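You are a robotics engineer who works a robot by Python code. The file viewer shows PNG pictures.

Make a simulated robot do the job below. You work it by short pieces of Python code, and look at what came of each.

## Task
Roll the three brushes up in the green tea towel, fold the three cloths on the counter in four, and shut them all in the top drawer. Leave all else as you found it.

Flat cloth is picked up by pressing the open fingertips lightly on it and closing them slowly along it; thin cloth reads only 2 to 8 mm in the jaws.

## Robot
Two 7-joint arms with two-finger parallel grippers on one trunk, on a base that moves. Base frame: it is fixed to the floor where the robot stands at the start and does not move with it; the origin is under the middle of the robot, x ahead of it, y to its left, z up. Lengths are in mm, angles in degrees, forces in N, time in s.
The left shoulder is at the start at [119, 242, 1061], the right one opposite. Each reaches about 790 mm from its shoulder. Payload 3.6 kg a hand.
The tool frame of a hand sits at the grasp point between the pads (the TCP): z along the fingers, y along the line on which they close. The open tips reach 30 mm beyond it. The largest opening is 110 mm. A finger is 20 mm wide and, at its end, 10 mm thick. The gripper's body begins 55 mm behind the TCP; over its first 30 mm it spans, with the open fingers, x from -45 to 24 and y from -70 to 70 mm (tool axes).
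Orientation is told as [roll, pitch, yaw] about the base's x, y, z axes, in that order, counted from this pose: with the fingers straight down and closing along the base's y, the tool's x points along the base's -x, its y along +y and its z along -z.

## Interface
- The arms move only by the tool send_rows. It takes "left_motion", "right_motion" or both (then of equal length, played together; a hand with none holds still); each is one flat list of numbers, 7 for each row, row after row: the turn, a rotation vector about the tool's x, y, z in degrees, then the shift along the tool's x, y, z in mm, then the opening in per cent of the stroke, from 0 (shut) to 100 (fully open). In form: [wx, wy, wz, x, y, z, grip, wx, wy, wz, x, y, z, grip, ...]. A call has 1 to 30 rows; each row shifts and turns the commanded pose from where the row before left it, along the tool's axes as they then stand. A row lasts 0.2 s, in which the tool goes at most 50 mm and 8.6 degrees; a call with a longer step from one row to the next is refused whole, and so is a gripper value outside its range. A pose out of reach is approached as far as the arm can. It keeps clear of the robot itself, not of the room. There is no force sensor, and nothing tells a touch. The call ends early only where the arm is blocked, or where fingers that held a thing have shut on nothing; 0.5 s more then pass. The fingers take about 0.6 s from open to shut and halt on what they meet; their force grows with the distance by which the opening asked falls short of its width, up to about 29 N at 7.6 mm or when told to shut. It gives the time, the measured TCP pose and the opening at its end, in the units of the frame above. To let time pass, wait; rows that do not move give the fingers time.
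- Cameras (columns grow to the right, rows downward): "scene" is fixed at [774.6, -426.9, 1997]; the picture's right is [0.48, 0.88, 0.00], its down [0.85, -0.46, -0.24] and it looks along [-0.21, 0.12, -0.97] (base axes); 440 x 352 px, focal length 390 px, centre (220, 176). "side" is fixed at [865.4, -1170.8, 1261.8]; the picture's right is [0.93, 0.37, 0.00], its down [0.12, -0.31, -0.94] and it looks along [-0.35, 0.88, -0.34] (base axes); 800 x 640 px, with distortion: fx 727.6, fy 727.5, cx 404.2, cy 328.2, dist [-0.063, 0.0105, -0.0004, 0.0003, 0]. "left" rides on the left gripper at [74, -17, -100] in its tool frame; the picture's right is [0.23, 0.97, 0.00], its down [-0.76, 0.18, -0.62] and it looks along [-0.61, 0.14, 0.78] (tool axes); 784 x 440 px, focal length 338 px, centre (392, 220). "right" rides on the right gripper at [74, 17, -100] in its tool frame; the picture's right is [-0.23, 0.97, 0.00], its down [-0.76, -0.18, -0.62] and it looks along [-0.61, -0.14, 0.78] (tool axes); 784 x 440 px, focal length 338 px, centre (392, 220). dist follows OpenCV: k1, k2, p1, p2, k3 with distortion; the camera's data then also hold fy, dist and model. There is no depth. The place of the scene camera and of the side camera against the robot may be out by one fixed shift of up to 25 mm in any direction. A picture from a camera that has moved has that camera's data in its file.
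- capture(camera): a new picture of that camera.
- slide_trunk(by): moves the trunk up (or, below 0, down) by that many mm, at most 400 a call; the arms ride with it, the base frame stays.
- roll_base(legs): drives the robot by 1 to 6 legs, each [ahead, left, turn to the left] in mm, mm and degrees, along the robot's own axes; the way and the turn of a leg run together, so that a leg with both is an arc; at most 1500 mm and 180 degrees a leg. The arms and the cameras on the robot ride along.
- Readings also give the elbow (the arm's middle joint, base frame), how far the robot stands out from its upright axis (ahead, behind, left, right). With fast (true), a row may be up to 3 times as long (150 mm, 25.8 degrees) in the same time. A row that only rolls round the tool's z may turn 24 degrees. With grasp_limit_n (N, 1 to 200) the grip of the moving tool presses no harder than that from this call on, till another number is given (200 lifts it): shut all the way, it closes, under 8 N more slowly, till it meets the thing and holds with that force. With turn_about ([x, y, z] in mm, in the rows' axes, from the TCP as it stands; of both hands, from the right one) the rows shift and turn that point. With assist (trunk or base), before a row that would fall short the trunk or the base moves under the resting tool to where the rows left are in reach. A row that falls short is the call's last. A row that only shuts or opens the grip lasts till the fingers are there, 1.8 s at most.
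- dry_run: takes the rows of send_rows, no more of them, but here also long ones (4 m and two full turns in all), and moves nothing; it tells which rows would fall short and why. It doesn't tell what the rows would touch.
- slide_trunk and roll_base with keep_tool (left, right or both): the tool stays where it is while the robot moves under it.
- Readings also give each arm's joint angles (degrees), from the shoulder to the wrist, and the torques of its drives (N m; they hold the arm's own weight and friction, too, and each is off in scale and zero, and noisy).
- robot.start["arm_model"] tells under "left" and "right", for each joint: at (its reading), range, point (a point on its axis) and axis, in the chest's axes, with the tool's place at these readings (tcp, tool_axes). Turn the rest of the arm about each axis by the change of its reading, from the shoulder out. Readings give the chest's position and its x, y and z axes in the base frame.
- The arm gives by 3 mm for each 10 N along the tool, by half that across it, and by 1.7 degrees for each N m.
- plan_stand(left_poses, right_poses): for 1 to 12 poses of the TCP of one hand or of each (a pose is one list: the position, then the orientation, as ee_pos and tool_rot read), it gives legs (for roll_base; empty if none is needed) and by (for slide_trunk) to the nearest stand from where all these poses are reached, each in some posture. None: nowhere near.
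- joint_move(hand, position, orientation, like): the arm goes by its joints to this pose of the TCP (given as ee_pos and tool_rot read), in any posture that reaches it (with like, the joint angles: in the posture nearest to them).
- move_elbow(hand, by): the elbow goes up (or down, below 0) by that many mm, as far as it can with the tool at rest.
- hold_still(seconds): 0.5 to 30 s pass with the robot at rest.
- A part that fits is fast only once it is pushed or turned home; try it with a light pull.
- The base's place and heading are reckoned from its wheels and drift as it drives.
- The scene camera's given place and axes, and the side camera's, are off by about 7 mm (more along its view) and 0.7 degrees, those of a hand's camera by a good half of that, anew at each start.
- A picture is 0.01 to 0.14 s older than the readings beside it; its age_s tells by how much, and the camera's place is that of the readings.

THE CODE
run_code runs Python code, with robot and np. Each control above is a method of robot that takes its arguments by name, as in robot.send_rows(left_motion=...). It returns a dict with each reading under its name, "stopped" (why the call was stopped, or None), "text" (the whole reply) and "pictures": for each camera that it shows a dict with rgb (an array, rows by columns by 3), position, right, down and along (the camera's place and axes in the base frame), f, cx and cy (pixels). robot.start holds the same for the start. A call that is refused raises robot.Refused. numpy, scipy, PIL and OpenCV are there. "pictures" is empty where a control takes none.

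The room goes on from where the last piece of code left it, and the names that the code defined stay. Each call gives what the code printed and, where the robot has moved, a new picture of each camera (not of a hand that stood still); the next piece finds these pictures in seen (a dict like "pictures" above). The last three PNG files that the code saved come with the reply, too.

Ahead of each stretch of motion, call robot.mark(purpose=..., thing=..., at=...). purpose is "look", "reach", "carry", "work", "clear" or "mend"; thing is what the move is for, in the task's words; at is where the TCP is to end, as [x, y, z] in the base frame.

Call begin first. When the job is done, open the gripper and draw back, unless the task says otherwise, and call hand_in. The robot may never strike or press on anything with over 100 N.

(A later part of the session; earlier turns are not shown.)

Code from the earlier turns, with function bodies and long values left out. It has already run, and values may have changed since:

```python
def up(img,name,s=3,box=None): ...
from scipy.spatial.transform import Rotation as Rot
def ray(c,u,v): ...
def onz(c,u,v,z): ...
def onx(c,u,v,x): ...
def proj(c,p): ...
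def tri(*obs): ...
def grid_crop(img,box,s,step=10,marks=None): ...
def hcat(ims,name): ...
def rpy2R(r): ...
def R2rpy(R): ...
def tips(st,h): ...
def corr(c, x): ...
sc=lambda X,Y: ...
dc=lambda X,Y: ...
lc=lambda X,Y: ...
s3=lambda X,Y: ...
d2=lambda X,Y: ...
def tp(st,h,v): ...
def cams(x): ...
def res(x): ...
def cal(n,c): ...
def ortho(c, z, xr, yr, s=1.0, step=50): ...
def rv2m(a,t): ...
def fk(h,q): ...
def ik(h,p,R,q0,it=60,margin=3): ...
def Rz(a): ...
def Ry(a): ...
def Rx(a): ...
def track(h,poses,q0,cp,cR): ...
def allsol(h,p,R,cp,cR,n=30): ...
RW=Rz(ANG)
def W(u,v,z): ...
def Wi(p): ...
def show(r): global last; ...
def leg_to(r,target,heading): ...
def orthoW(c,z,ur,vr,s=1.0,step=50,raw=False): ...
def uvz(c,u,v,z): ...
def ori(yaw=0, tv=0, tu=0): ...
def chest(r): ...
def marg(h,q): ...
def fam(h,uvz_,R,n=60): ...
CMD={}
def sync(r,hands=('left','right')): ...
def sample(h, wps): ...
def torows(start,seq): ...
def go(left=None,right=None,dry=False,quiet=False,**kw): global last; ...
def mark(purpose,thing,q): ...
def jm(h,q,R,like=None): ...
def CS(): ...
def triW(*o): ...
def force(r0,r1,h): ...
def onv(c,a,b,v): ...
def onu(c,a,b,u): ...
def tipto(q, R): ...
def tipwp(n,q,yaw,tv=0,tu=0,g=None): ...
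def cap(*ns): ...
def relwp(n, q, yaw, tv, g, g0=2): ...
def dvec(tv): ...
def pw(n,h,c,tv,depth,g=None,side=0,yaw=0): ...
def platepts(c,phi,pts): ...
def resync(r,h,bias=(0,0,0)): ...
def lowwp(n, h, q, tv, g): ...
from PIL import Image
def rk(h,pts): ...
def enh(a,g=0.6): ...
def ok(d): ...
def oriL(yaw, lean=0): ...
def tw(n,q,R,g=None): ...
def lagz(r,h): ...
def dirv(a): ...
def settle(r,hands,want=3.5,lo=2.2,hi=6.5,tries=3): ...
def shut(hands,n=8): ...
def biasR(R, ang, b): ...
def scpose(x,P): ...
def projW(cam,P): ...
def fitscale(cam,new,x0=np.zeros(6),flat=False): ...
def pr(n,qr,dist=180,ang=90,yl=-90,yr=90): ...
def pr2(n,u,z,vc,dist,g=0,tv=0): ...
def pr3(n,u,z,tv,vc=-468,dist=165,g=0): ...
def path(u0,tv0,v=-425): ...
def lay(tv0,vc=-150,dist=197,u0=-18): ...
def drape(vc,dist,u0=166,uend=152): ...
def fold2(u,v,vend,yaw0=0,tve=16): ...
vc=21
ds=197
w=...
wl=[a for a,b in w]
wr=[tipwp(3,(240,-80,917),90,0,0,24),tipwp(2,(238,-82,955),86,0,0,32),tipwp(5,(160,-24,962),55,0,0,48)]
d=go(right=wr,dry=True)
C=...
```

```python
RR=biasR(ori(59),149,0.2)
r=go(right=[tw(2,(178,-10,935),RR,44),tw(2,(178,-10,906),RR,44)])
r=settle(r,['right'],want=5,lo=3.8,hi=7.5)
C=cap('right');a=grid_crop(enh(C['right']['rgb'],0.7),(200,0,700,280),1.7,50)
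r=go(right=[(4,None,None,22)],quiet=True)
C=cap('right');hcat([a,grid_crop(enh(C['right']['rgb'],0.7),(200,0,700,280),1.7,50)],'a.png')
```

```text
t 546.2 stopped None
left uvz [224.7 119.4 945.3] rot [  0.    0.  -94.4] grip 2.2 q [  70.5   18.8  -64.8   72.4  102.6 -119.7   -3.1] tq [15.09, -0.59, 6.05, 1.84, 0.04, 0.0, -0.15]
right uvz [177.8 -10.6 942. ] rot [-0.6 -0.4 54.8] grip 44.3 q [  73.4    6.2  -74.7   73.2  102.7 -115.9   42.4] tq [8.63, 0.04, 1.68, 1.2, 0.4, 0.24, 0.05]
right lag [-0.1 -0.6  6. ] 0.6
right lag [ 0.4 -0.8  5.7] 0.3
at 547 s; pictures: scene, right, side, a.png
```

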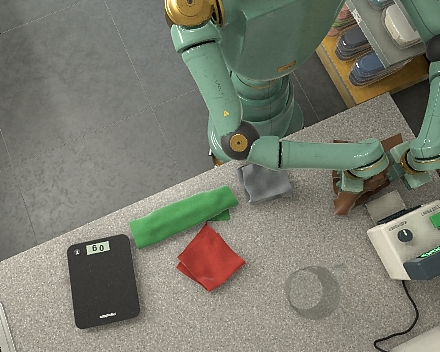

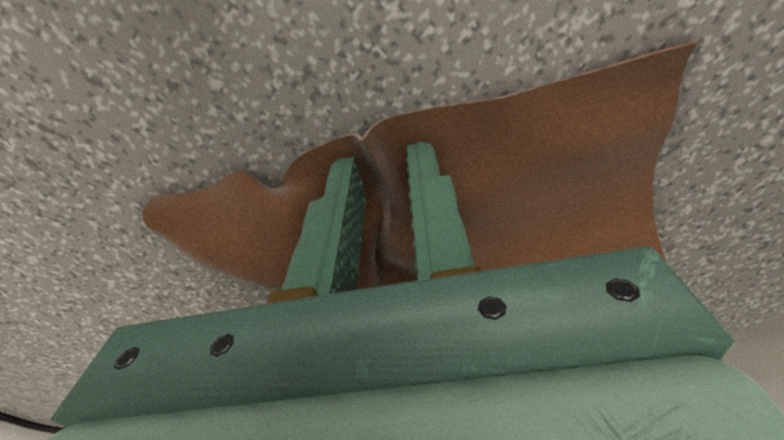

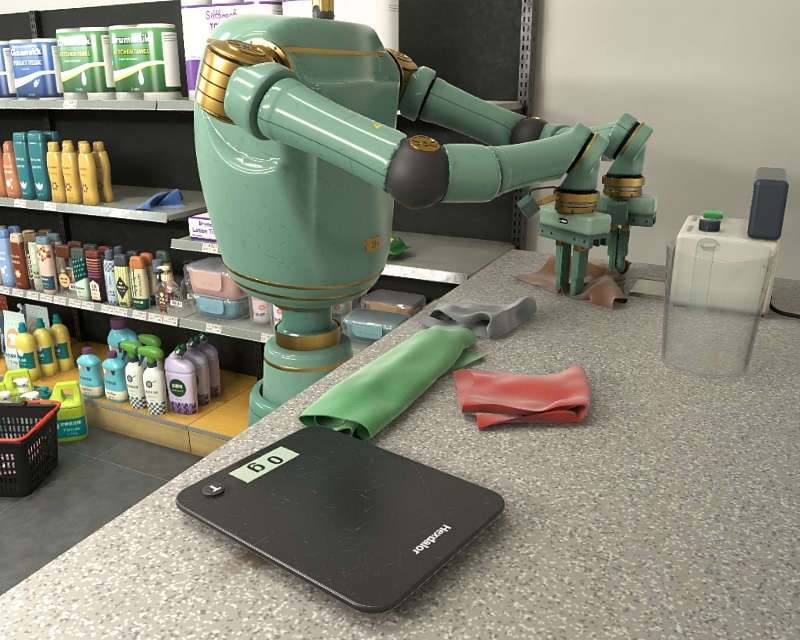

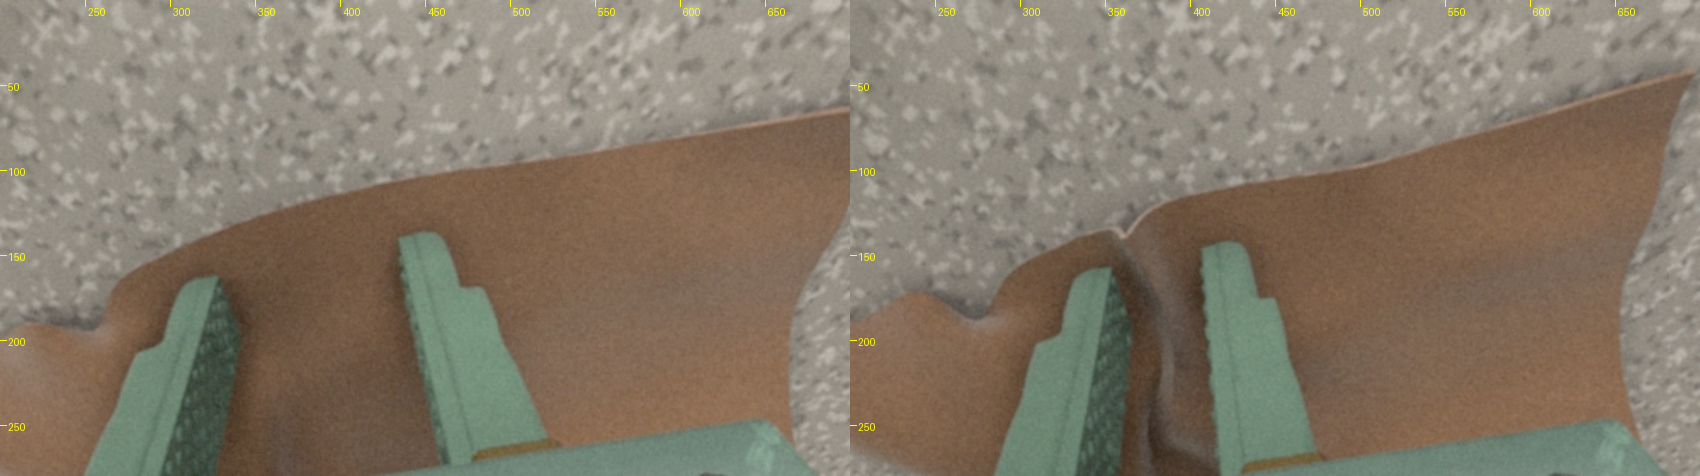

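```python
r=go(right=[(4,None,None,0),(2,None,None,0)],quiet=True)
print(r['right_grip_width'])
if r['right_grip_width']>1.5:
    mark('work','brown cloth',(40,105,1100))
    w=[(tipwp(3,(205,120,960),-92,0,0,0),tipwp(3,(175,-22,960),72,0,0,0)),pr2(4,140,1045,35,157),pr2(4,40,1075,26,159,0,4)]
    wl=[a for a,b in w];wr=[b for a,b in w]
    d=go(left=wl,right=wr,dry=True)
    if ok(d):
        r=go(left=wl,right=wr)
        C=cap('left','right','side','scene')
        hcat([grid_crop(enh(C['side']['rgb'],0.7),(420,140,580,300),5,50),grid_crop(enh(C['scene']['rgb'],0.7),(280,70,420,190),6,50)],'a.png')
```

```text
right lag [ 0.4 -0.9  5.8] 0.3
6.5
left rows 11 max turn 1.0 max step 31.5
right rows 11 max turn 4.5 max step 31.8
every row is in reach
t 556.9 stopped None
left uvz [  41.9  105.7 1104.7] rot [ -3.9   0.1 -94.2] grip 2.2 q [  95.1   33.8  -76.8  119.2  144.6 -127.3   41.8] tq [11.58, -0.17, 6.98, -1.37, 0.03, -0.03, -0.22]
right uvz [  46.1  -54.9 1108. ] rot [ 4.1 -0.2 85.8] grip 2.4 q [  95.6   21.5  -77.3  111.2  143.3 -127.    46.1] tq [13.41, 0.18, 6.79, -0.8, 0.15, 0.05, -0.07]
left lag [-0.2  0.2 -0.2] 0.2
right lag [ 0.  -1.4  0.1] 0.2
at 558 s; pictures: scene, right, left, side, a.png
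```

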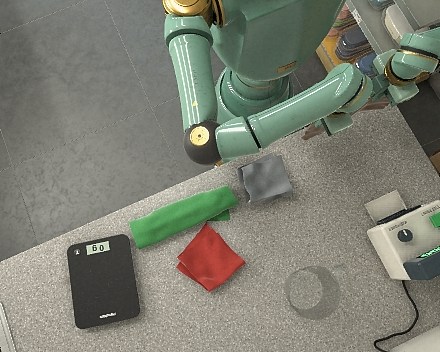

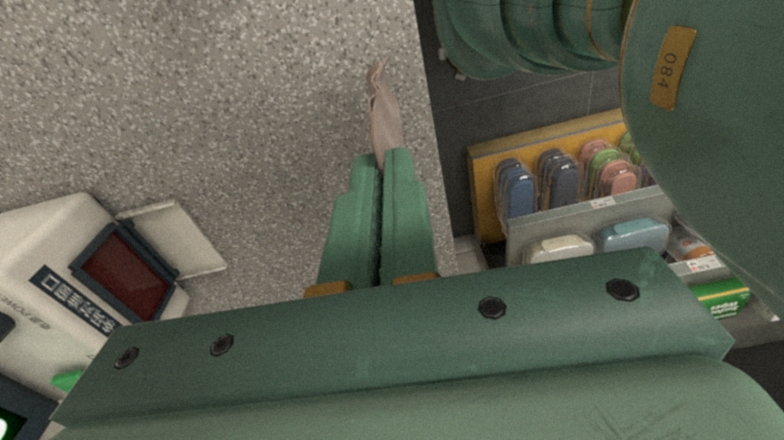

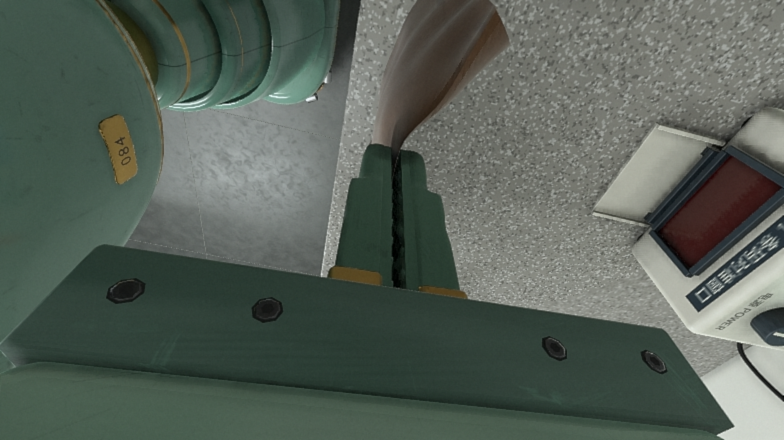

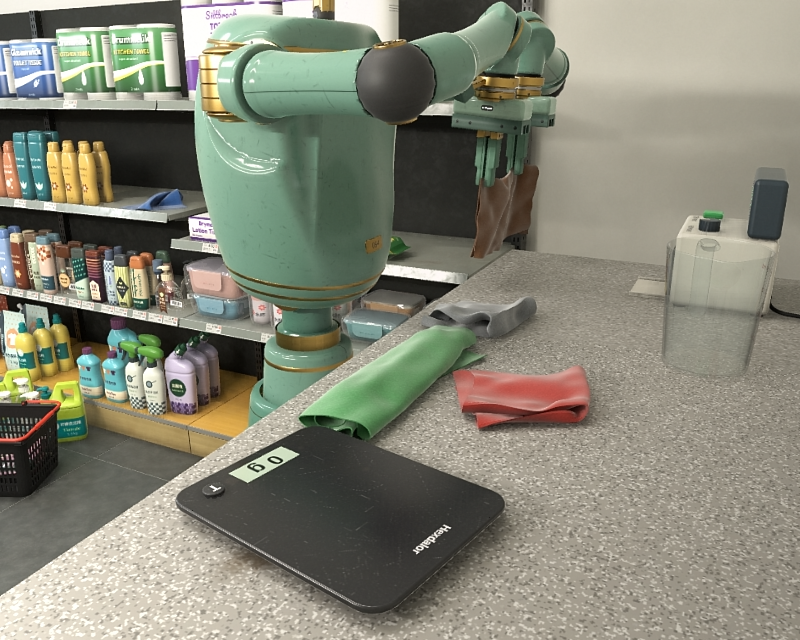

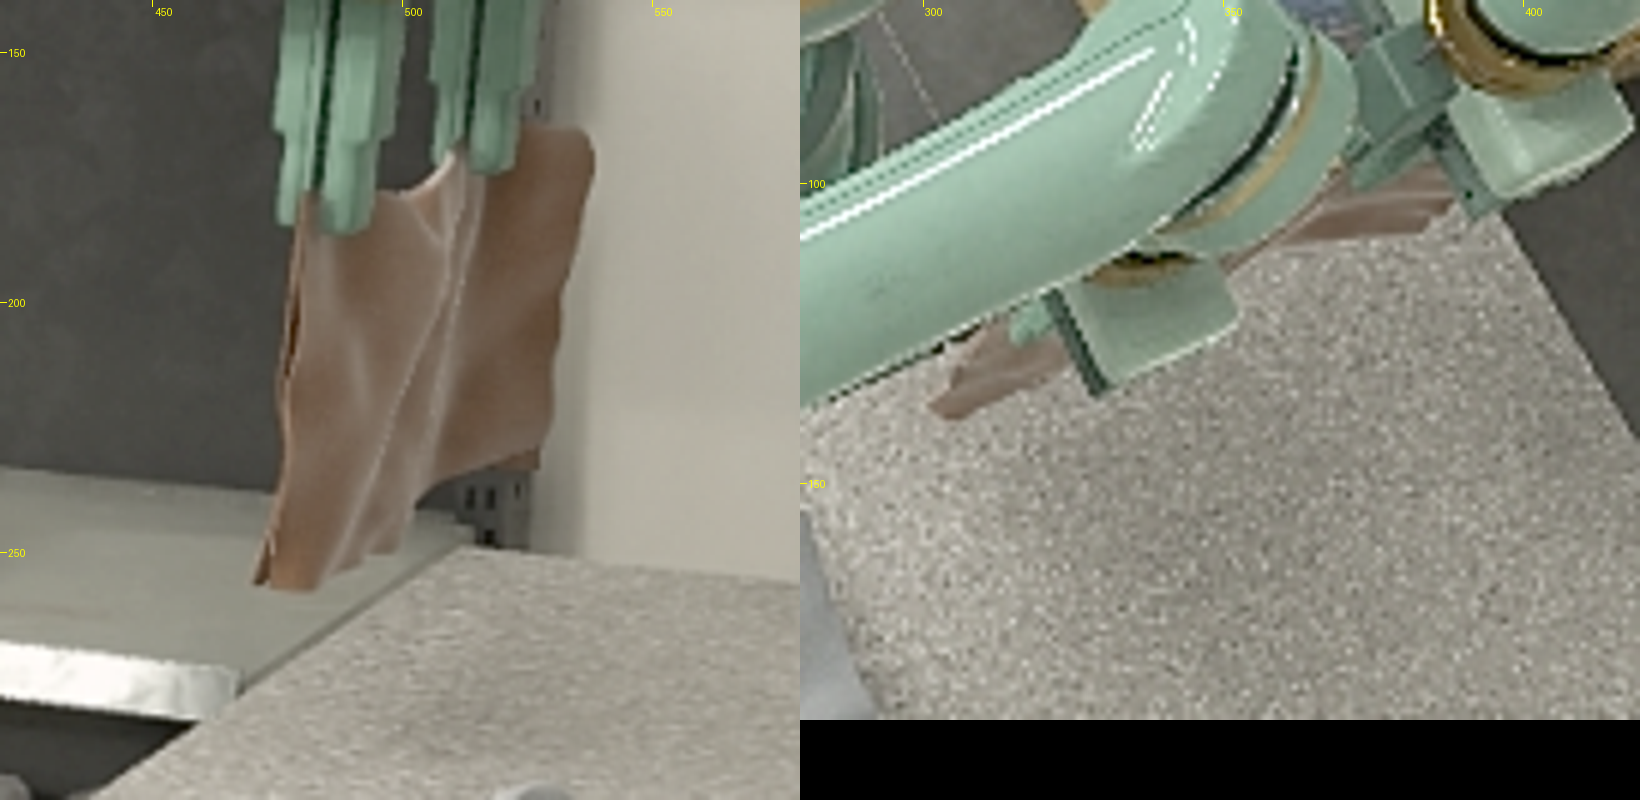

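```python
vc=26;ds=164
mark('work','brown cloth',(152,108,945))
w=[pr2(3,-30,1035,vc,ds,0,8),pr2(2,-32,984,vc,ds,0,10),pr2(3,35,970,vc,ds,0,15),pr2(3,90,938,vc,ds,0,20),pr2(3,152,916,vc,ds,0,20)]
wl=[a for a,b in w];wr=[b for a,b in w]
d=go(left=wl,right=wr,dry=True)
if ok(d):
    r=go(left=wl,right=wr)
    C=cap('left','right','side','scene')
    hcat([grid_crop(enh(C['side']['rgb'],0.7),(440,200,680,340),4,50),orthoW(C['scene'],907,(-50,300),(-150,250),2,50)],'a.png')
    hcat([orthoW(C['left'],908,(-20,220),(-40,200),3,20),orthoW(C['right'],911,(-20,220),(-140,100),3,20)],'b.png')
```

```text
left rows 14 max turn 1.7 max step 33.1
right rows 14 max turn 1.7 max step 33.1
every row is in reach
t 561.1 stopped None
left uvz [161.7 107.7 944.2] rot [-20.    0.  -94.3] grip 2.2 q [  75.3   18.5  -75.    70.1  131.1 -130.2    7.8] tq [15.26, 0.77, 6.43, 1.31, 0.17, 0.03, -0.11]
right uvz [166.7 -57.1 946.5] rot [20.2  0.  85.7] grip 2.4 q [  75.6    7.2  -73.3   60.3  129.  -131.2    9.9] tq [16.09, -1.08, 5.42, 2.91, 0.46, -0.05, -0.07]
left lag [-0.5 -0.3  0. ] 0.0
right lag [ 0.5 -1.1 -0.7] 0.2
at 561 s; pictures: scene, right, left, side, a.png, b.png
```

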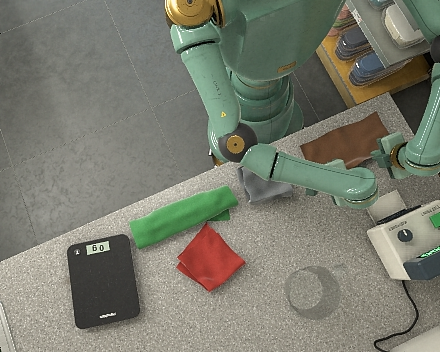

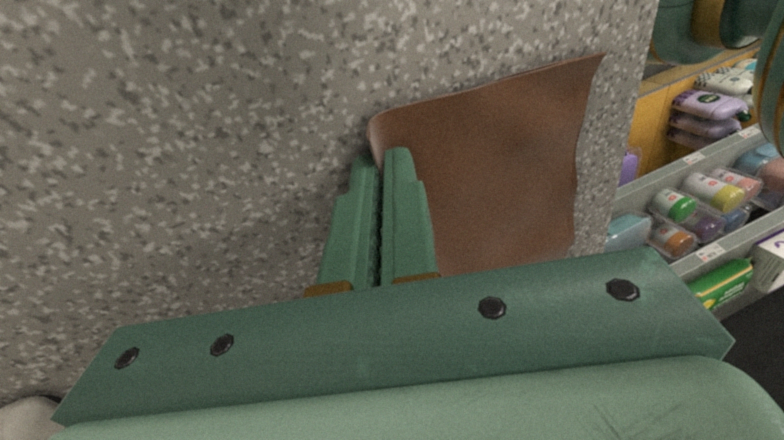

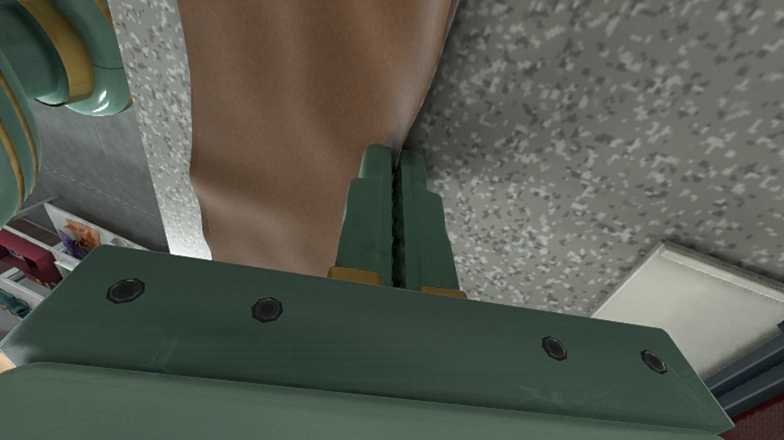

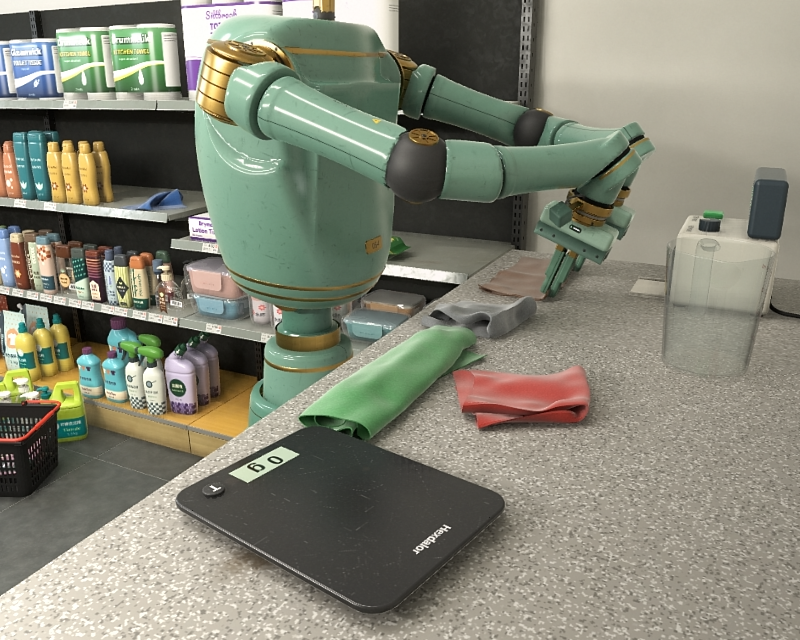

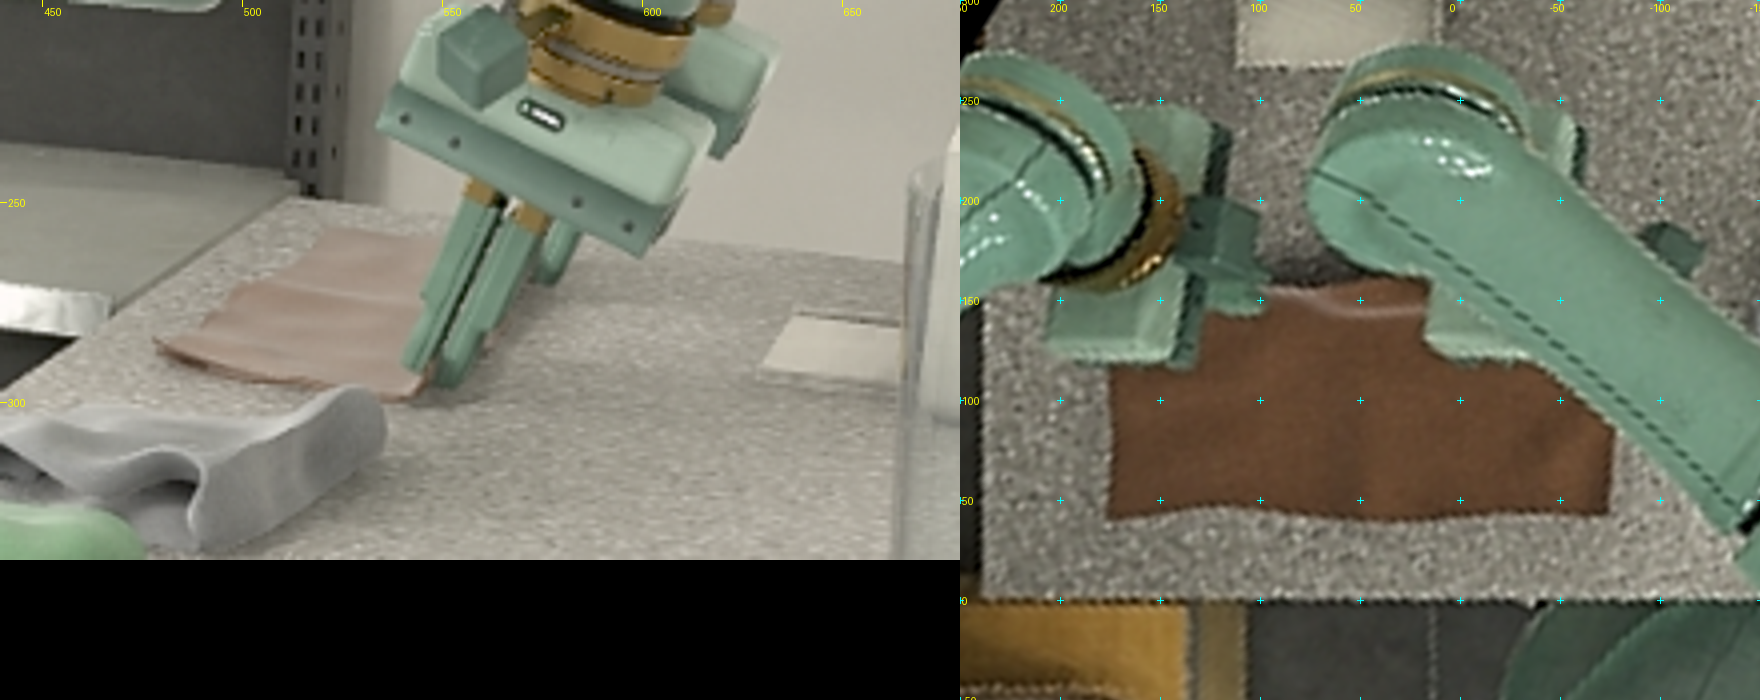

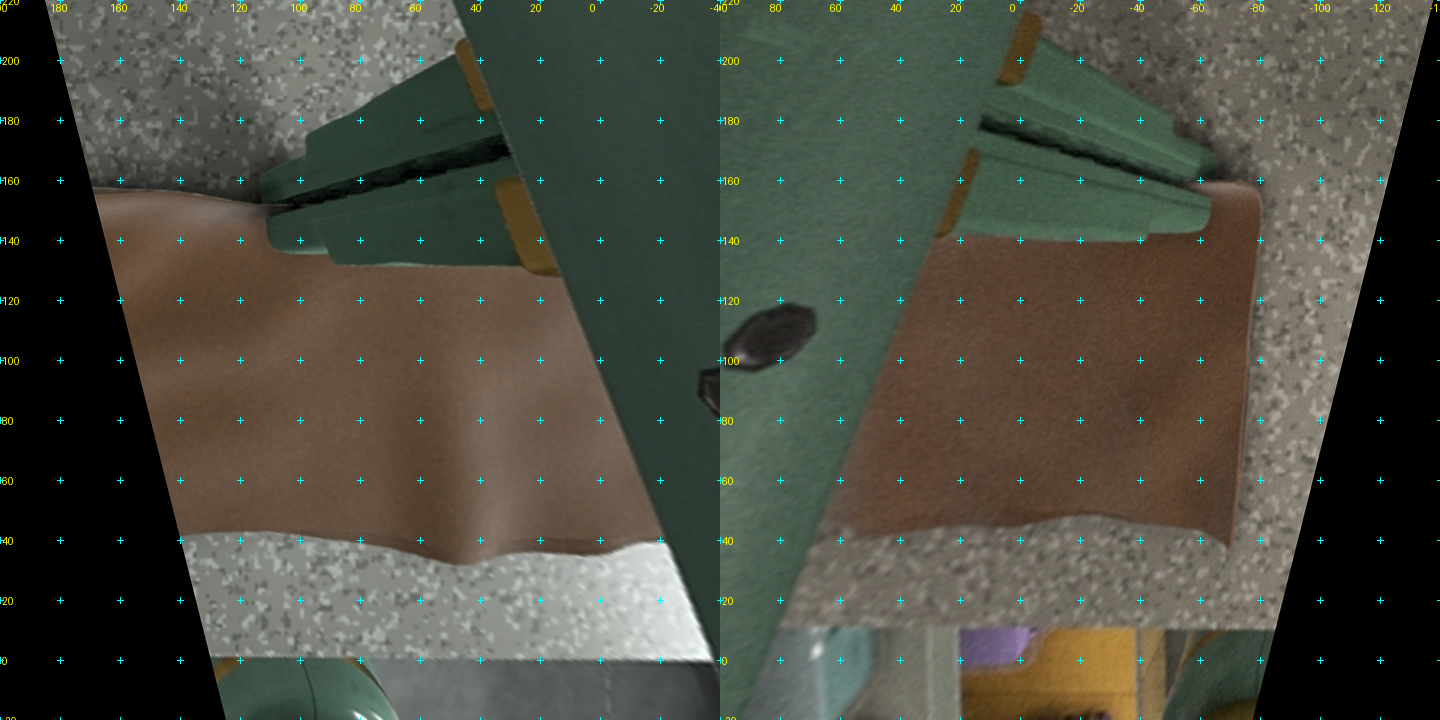

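```python
mark('clear','brown cloth',(108,50,1010))
wl=[tipwp(3,(169,108,917),-90,20,0,24),tipwp(2,(176,108,958),-88,12,0,30),tipwp(11,(108,50,985),0,0,0,62)]
wr=[tipwp(3,(173,-56,920),90,20,0,24),tipwp(2,(180,-58,961),90,12,0,30),tipwp(7,(170,-270,1040),90,0,0,38)]
d=go(left=wl,right=wr,dry=True)
if ok(d):
    r=go(left=wl,right=wr)
    C=cap('left','right','side','scene')
    hcat([orthoW(C['left'],908,(-20,220),(-130,210),3,20),orthoW(C['scene'],907,(-20,220),(-130,210),2,20)],'a.png')
    grid_crop(enh(C['side']['rgb'],0.7),(440,200,680,340),4,50).save('b.png')
```

```text
left rows 16 max turn 8.1 max step 21.9
right rows 16 max turn 4.0 max step 42.4
every row is in reach
t 564.8 stopped None
left uvz [ 107.1   49.1 1015.2] rot [ 0.2 -0.3 -4.1] grip 62.1 q [  93.9   22.6  -92.4  102.7  120.4 -105.9  113.9] tq [13.39, 0.55, 7.33, -0.72, 0.11, -0.07, -0.16]
right uvz [ 170.1 -271.  1069.4] rot [ 0.1  0.  85.8] grip 36.5 q [  80.8   46.   -63.5   97.   131.5 -135.2    7.9] tq [13.69, 1.82, 6.76, 1.54, 0.02, 0.02, 0.01]
left lag [-0.9 -0.9  0.2] 0.4
right lag [ 0.1 -1.  -0.6] 0.1
at 565 s; pictures: scene, right, left, side, a.png, b.png
```

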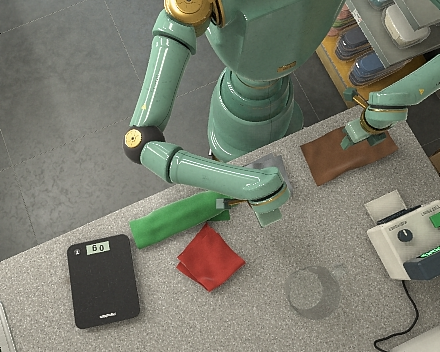

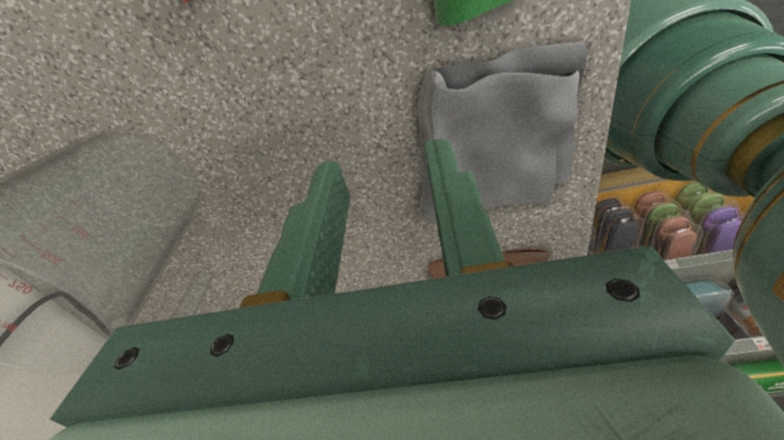

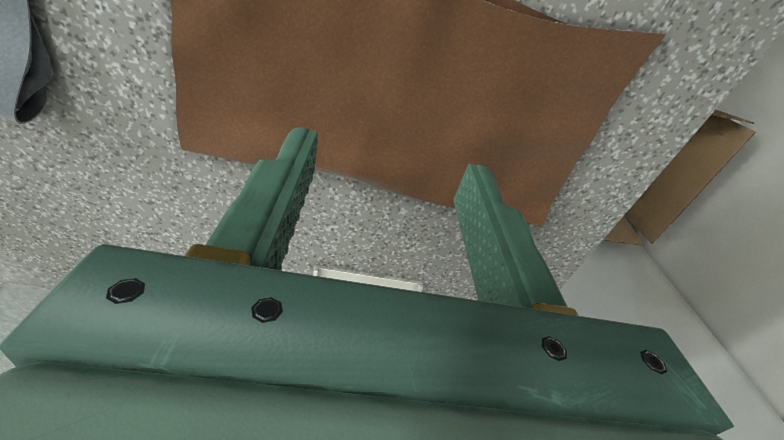

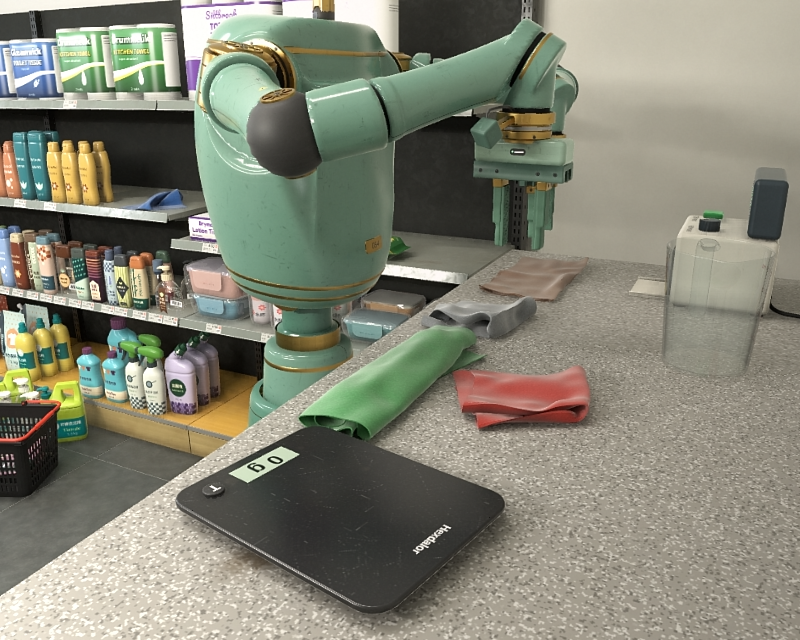

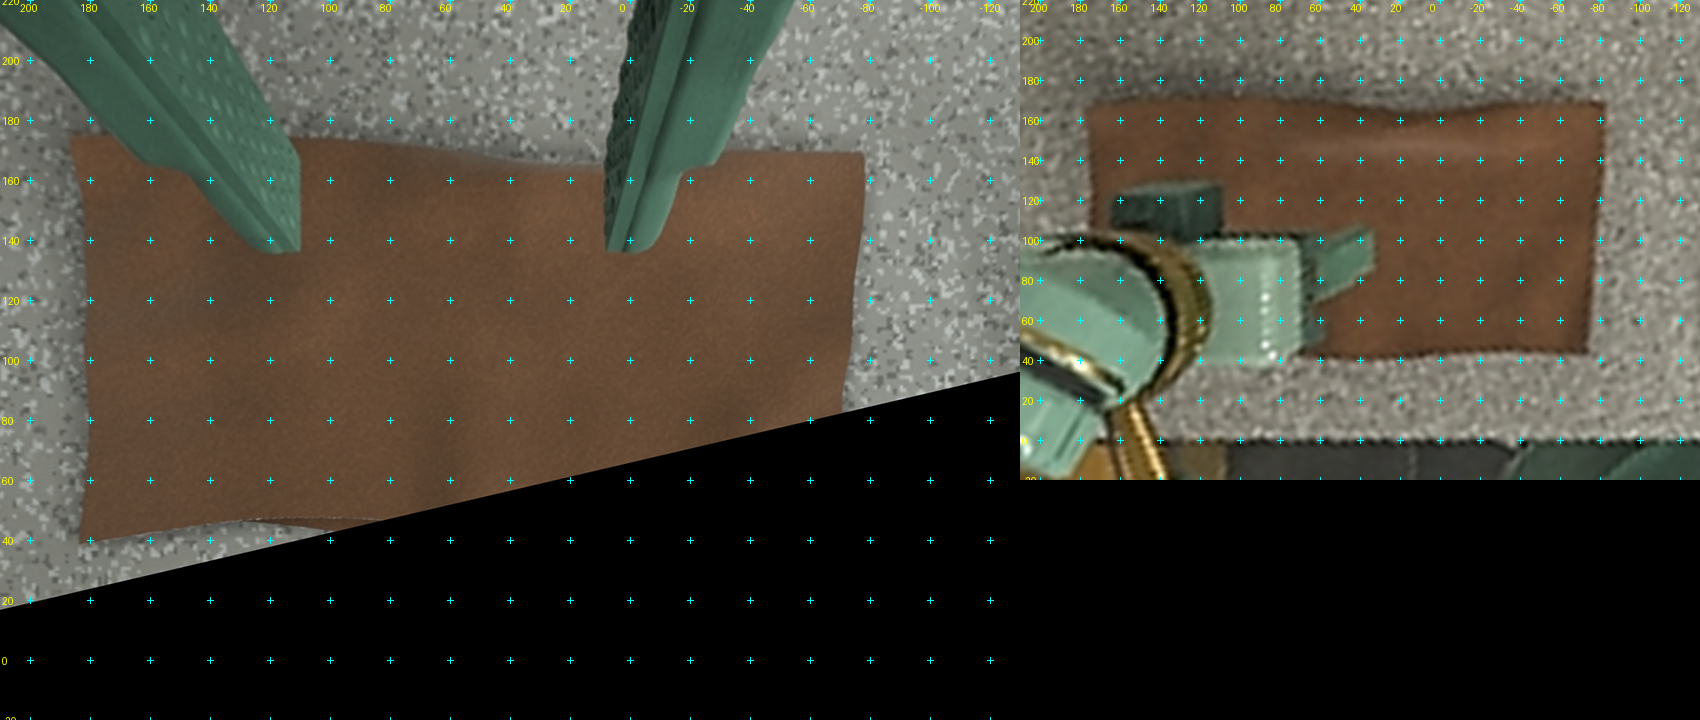

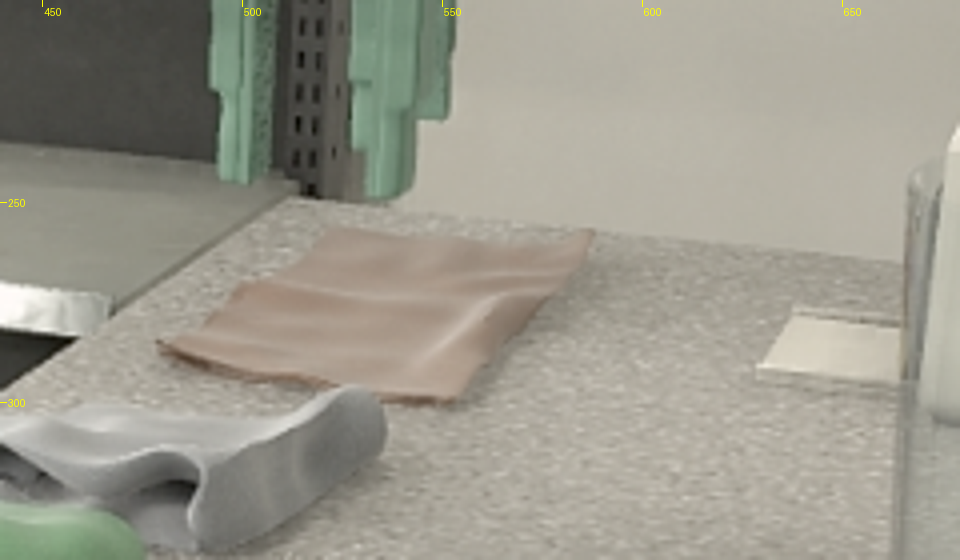

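```python
RL=biasR(ori(0),-90,0.3)
print(R2rpy(RL))
mark('reach','brown cloth',(107,53,932))
r=go(left=[tw(3,(107,53,925),RL,62),tw(2,(107,53,902),RL,62)])
def dev(r,h): return np.degrees(RW.T@Rot.from_matrix(rpy2R(r[h+'_tool_rot'])@CMD[h][1].T).as_rotvec())
print(dev(r,'left').round(2).tolist())
C=cap('left','side')
hcat([Image.fromarray(enh(C['left']['rgb'],0.7)),grid_crop(enh(C['side']['rgb'],0.7),(440,200,640,340),4,50)],'a.png')
```

```text
[ 0.3  0.  -4.3]
t 566.1 stopped None
left uvz [107.1  52.4 936.9] rot [ 0.3 -0.3 -4.2] grip 62.1 q [  83.3   22.3  -93.7   99.6  107.7 -101.   109.6] tq [8.76, -0.55, 2.69, 0.06, 0.15, 0.2, -0.11]
right uvz [ 169.3 -271.2 1069.7] rot [ 0.1  0.  85.8] grip 36.5 q [  80.7   46.   -63.5   97.   131.4 -135.1    7.8] tq [13.33, 1.39, 6.67, 1.31, -0.04, 0.1, -0.03]
left lag [ 0.1 -0.4  4.9] 0.3
[0.0, -0.3, 0.08]
at 566 s; pictures: scene, left, side, a.png
```

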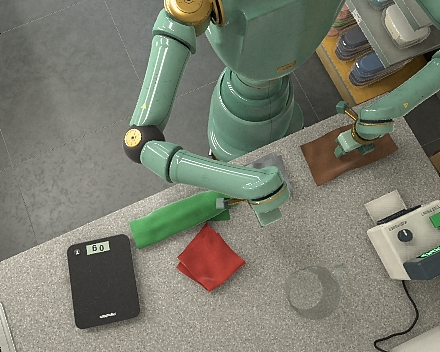

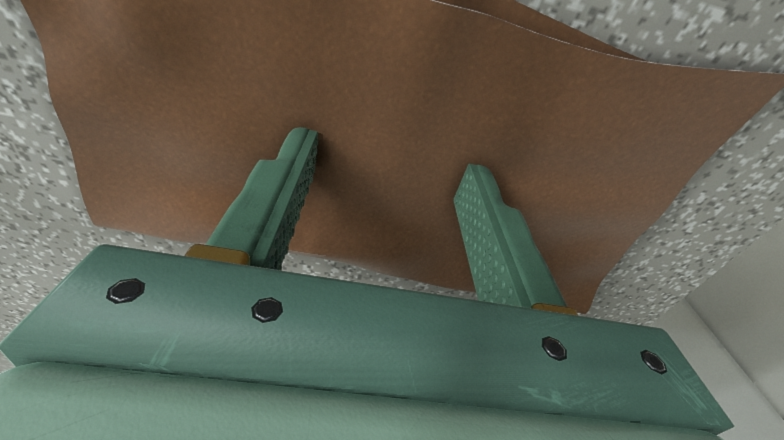

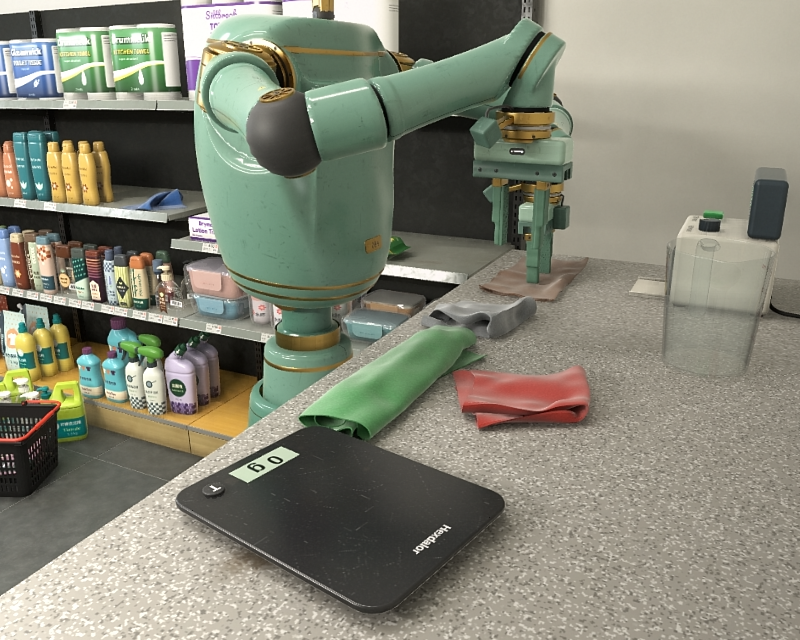

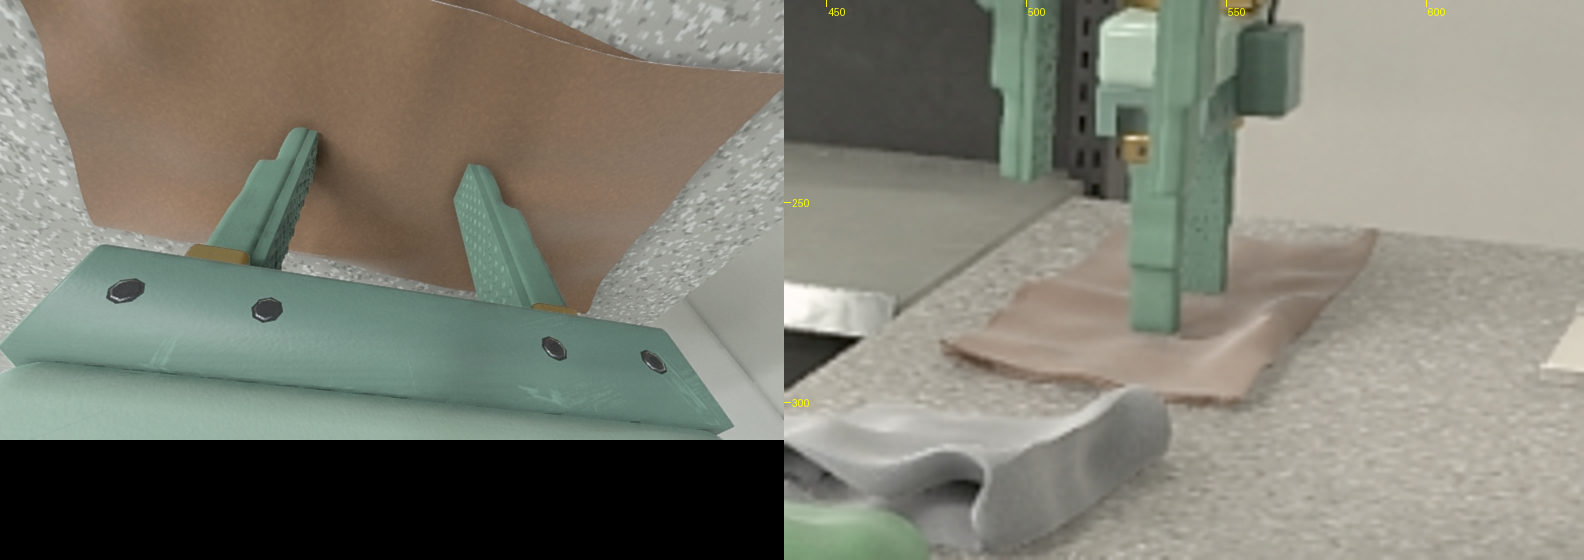

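```python
r=go(left=[(10,None,None,0),(2,None,None,0)])
C=cap('left','side')
hcat([Image.fromarray(enh(C['left']['rgb'],0.7)),grid_crop(enh(C['side']['rgb'],0.7),(460,220,620,320),5,50)],'a.png')
```

```text
t 570.5 stopped None
left uvz [107.   51.3 937.2] rot [-0.1 -0.3 -4.3] grip 10.8 q [  83.3   22.4  -93.5   99.7  107.6 -100.7  109.4] tq [8.47, 1.12, 2.66, -0.45, -0.01, -0.32, -0.15]
right uvz [ 169.4 -271.4 1069.8] rot [ 0.1  0.  85.8] grip 36.5 q [  80.8   46.   -63.5   97.   131.5 -135.2    7.8] tq [14.17, 1.88, 6.59, 1.36, 0.03, 0.01, 0.02]
left lag [-0.  -1.5  5.2] 0.5
at 571 s; pictures: scene, left, side, a.png
```

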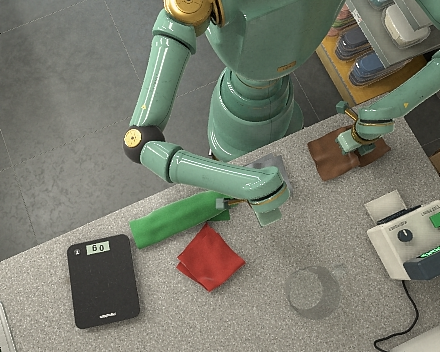

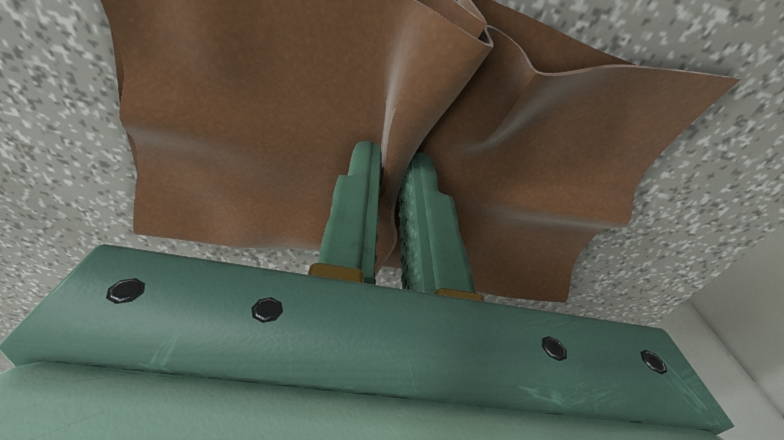

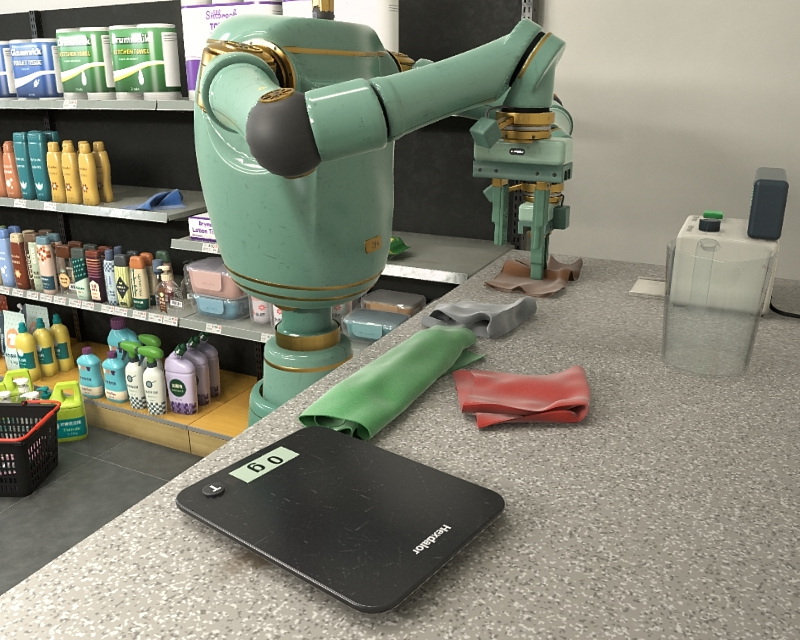

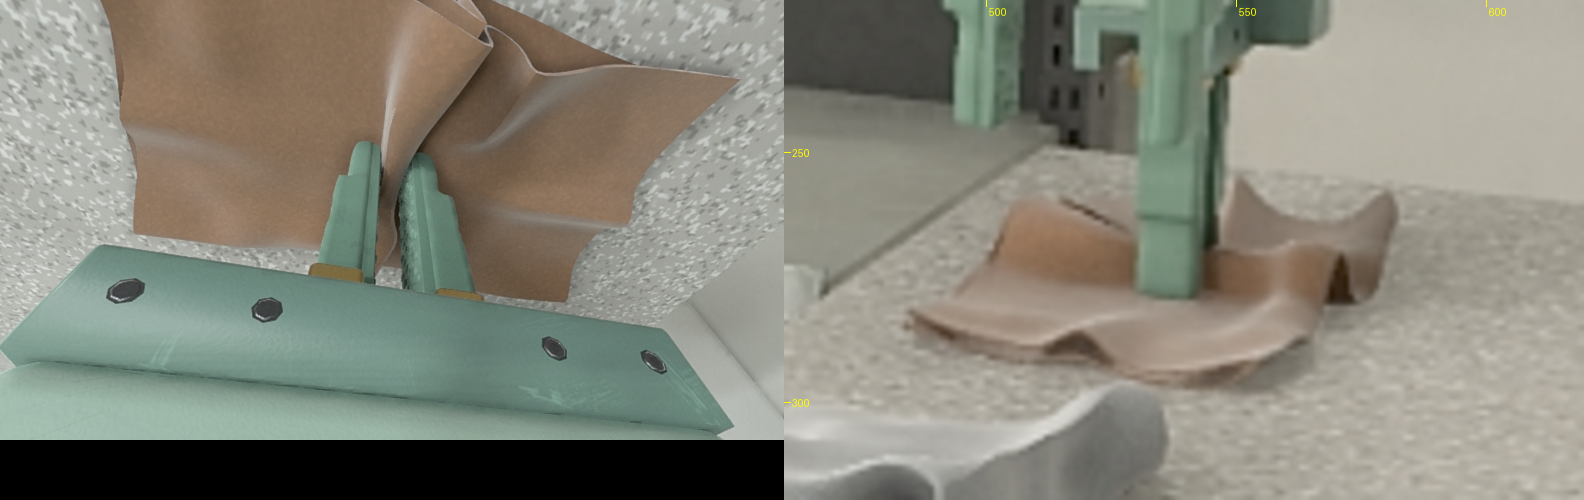

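```python
mark('work','brown cloth',(140,-10,950))
r=go(left=[tipwp(2,(107,53,912),0,0,0,0),tipwp(2,(106,53,950),-2,0,0,0)])
C=cap('left','side')
hcat([Image.fromarray(enh(C['left']['rgb'],0.7)),grid_crop(enh(C['side']['rgb'],0.7),(460,220,620,320),5,50)],'a.png')
```

```text
t 571.7 stopped None
left uvz [105.4  52.7 980.3] rot [ 0.  -0.2 -6.1] grip 8.6 q [  89.    23.2  -92.8  102.6  114.6 -103.8  110.4] tq [13.55, -0.13, 7.17, -0.25, 0.13, -0.05, -0.12]
right uvz [ 170.4 -271.1 1069.6] rot [ 0.1  0.  85.8] grip 36.5 q [  80.8   46.   -63.5   97.   131.5 -135.2    7.9] tq [13.6, 1.46, 6.81, 1.45, 0.03, 0.07, 0.01]
left lag [-0.6 -0.3  0.3] 0.3
at 572 s; pictures: scene, left, side, a.png
```

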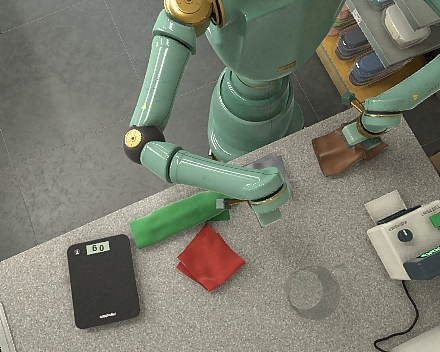

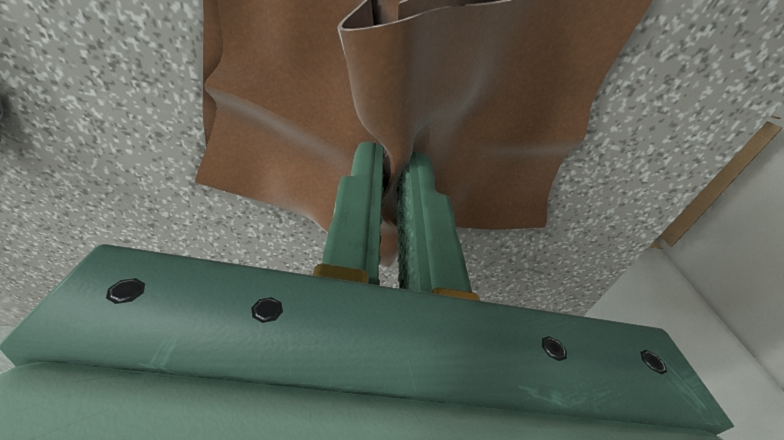

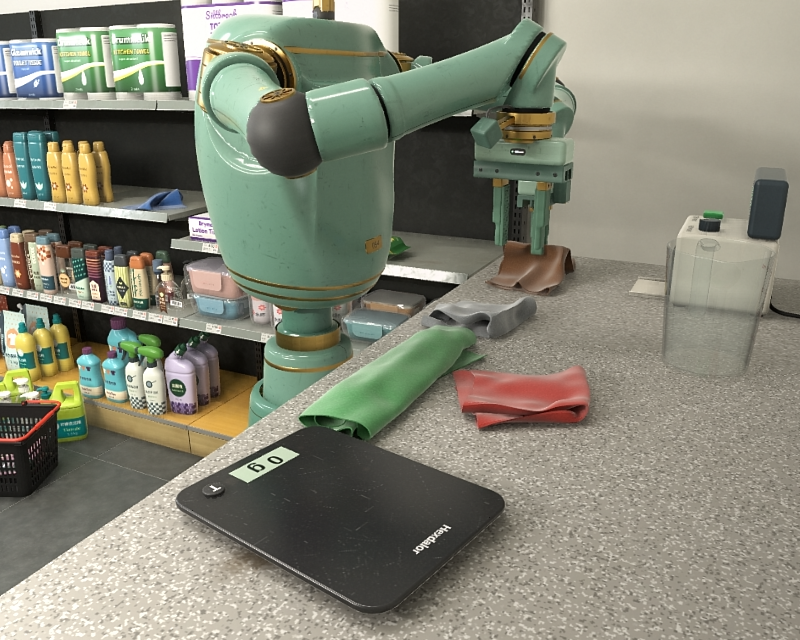

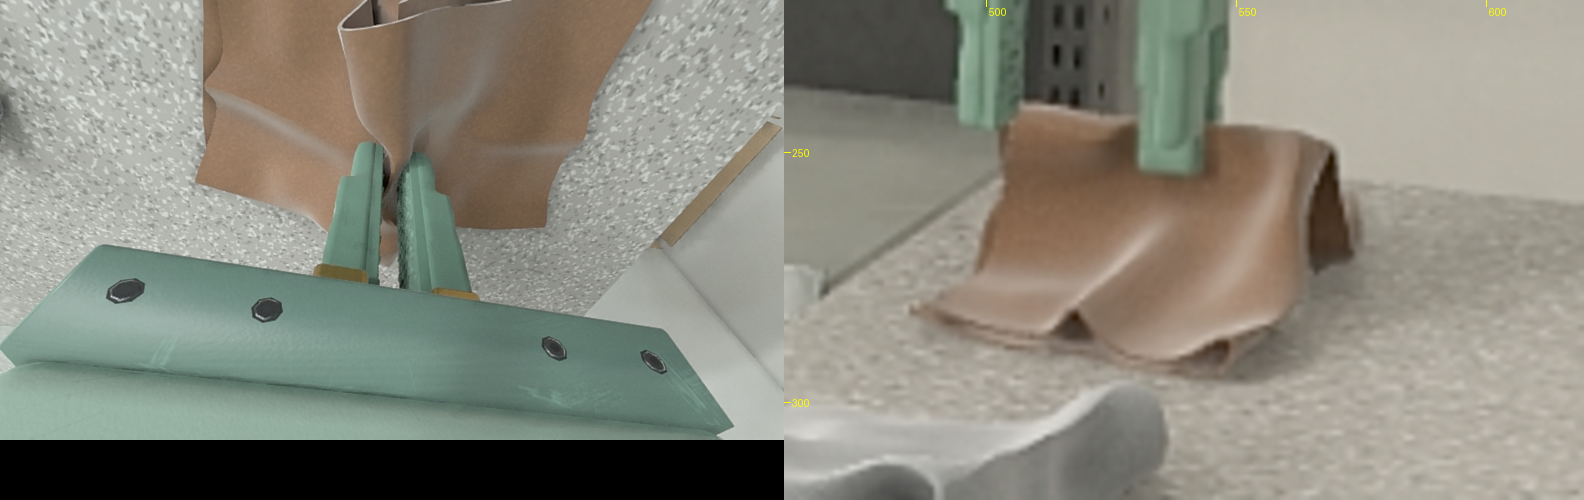

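```python
wl=[tipwp(3,(104,53,1020),-12,0,0,0),tipwp(9,(20,20,1058),-78,6,0,0),tipwp(3,(-36,-10,1030),-90,12,0,0),tipwp(2,(-34,-10,985),-90,12,0,0)]
d=go(left=wl,dry=True)
if ok(d):
    r=go(left=wl)
    C=cap('left','right','side','scene')
    hcat([grid_crop(enh(C['side']['rgb'],0.7),(400,180,560,340),5,50),grid_crop(enh(C['left']['rgb'],0.7),(280,0,520,200),4,50)],'a.png')
```

```text
left rows 17 max turn 7.4 max step 29.3
every row is in reach
t 575.6 stopped None
left uvz [ -27.6  -10.  1013.3] rot [-12.1   0.1 -94.3] grip 7.8 q [  80.4   12.8  -81.6  114.4  131.9 -122.1   53.3] tq [12.26, -0.72, 6.75, 0.86, 0.19, 0.19, -0.1]
right uvz [ 170.7 -271.1 1069.8] rot [ 0.1  0.  85.8] grip 36.5 q [  80.9   46.   -63.5   96.9  131.6 -135.2    7.8] tq [13.72, 1.88, 6.67, 1.36, 0.01, 0.05, -0.01]
left lag [ 0.1  0.  -1. ] 0.1
at 577 s; pictures: scene, left, side, a.png
```

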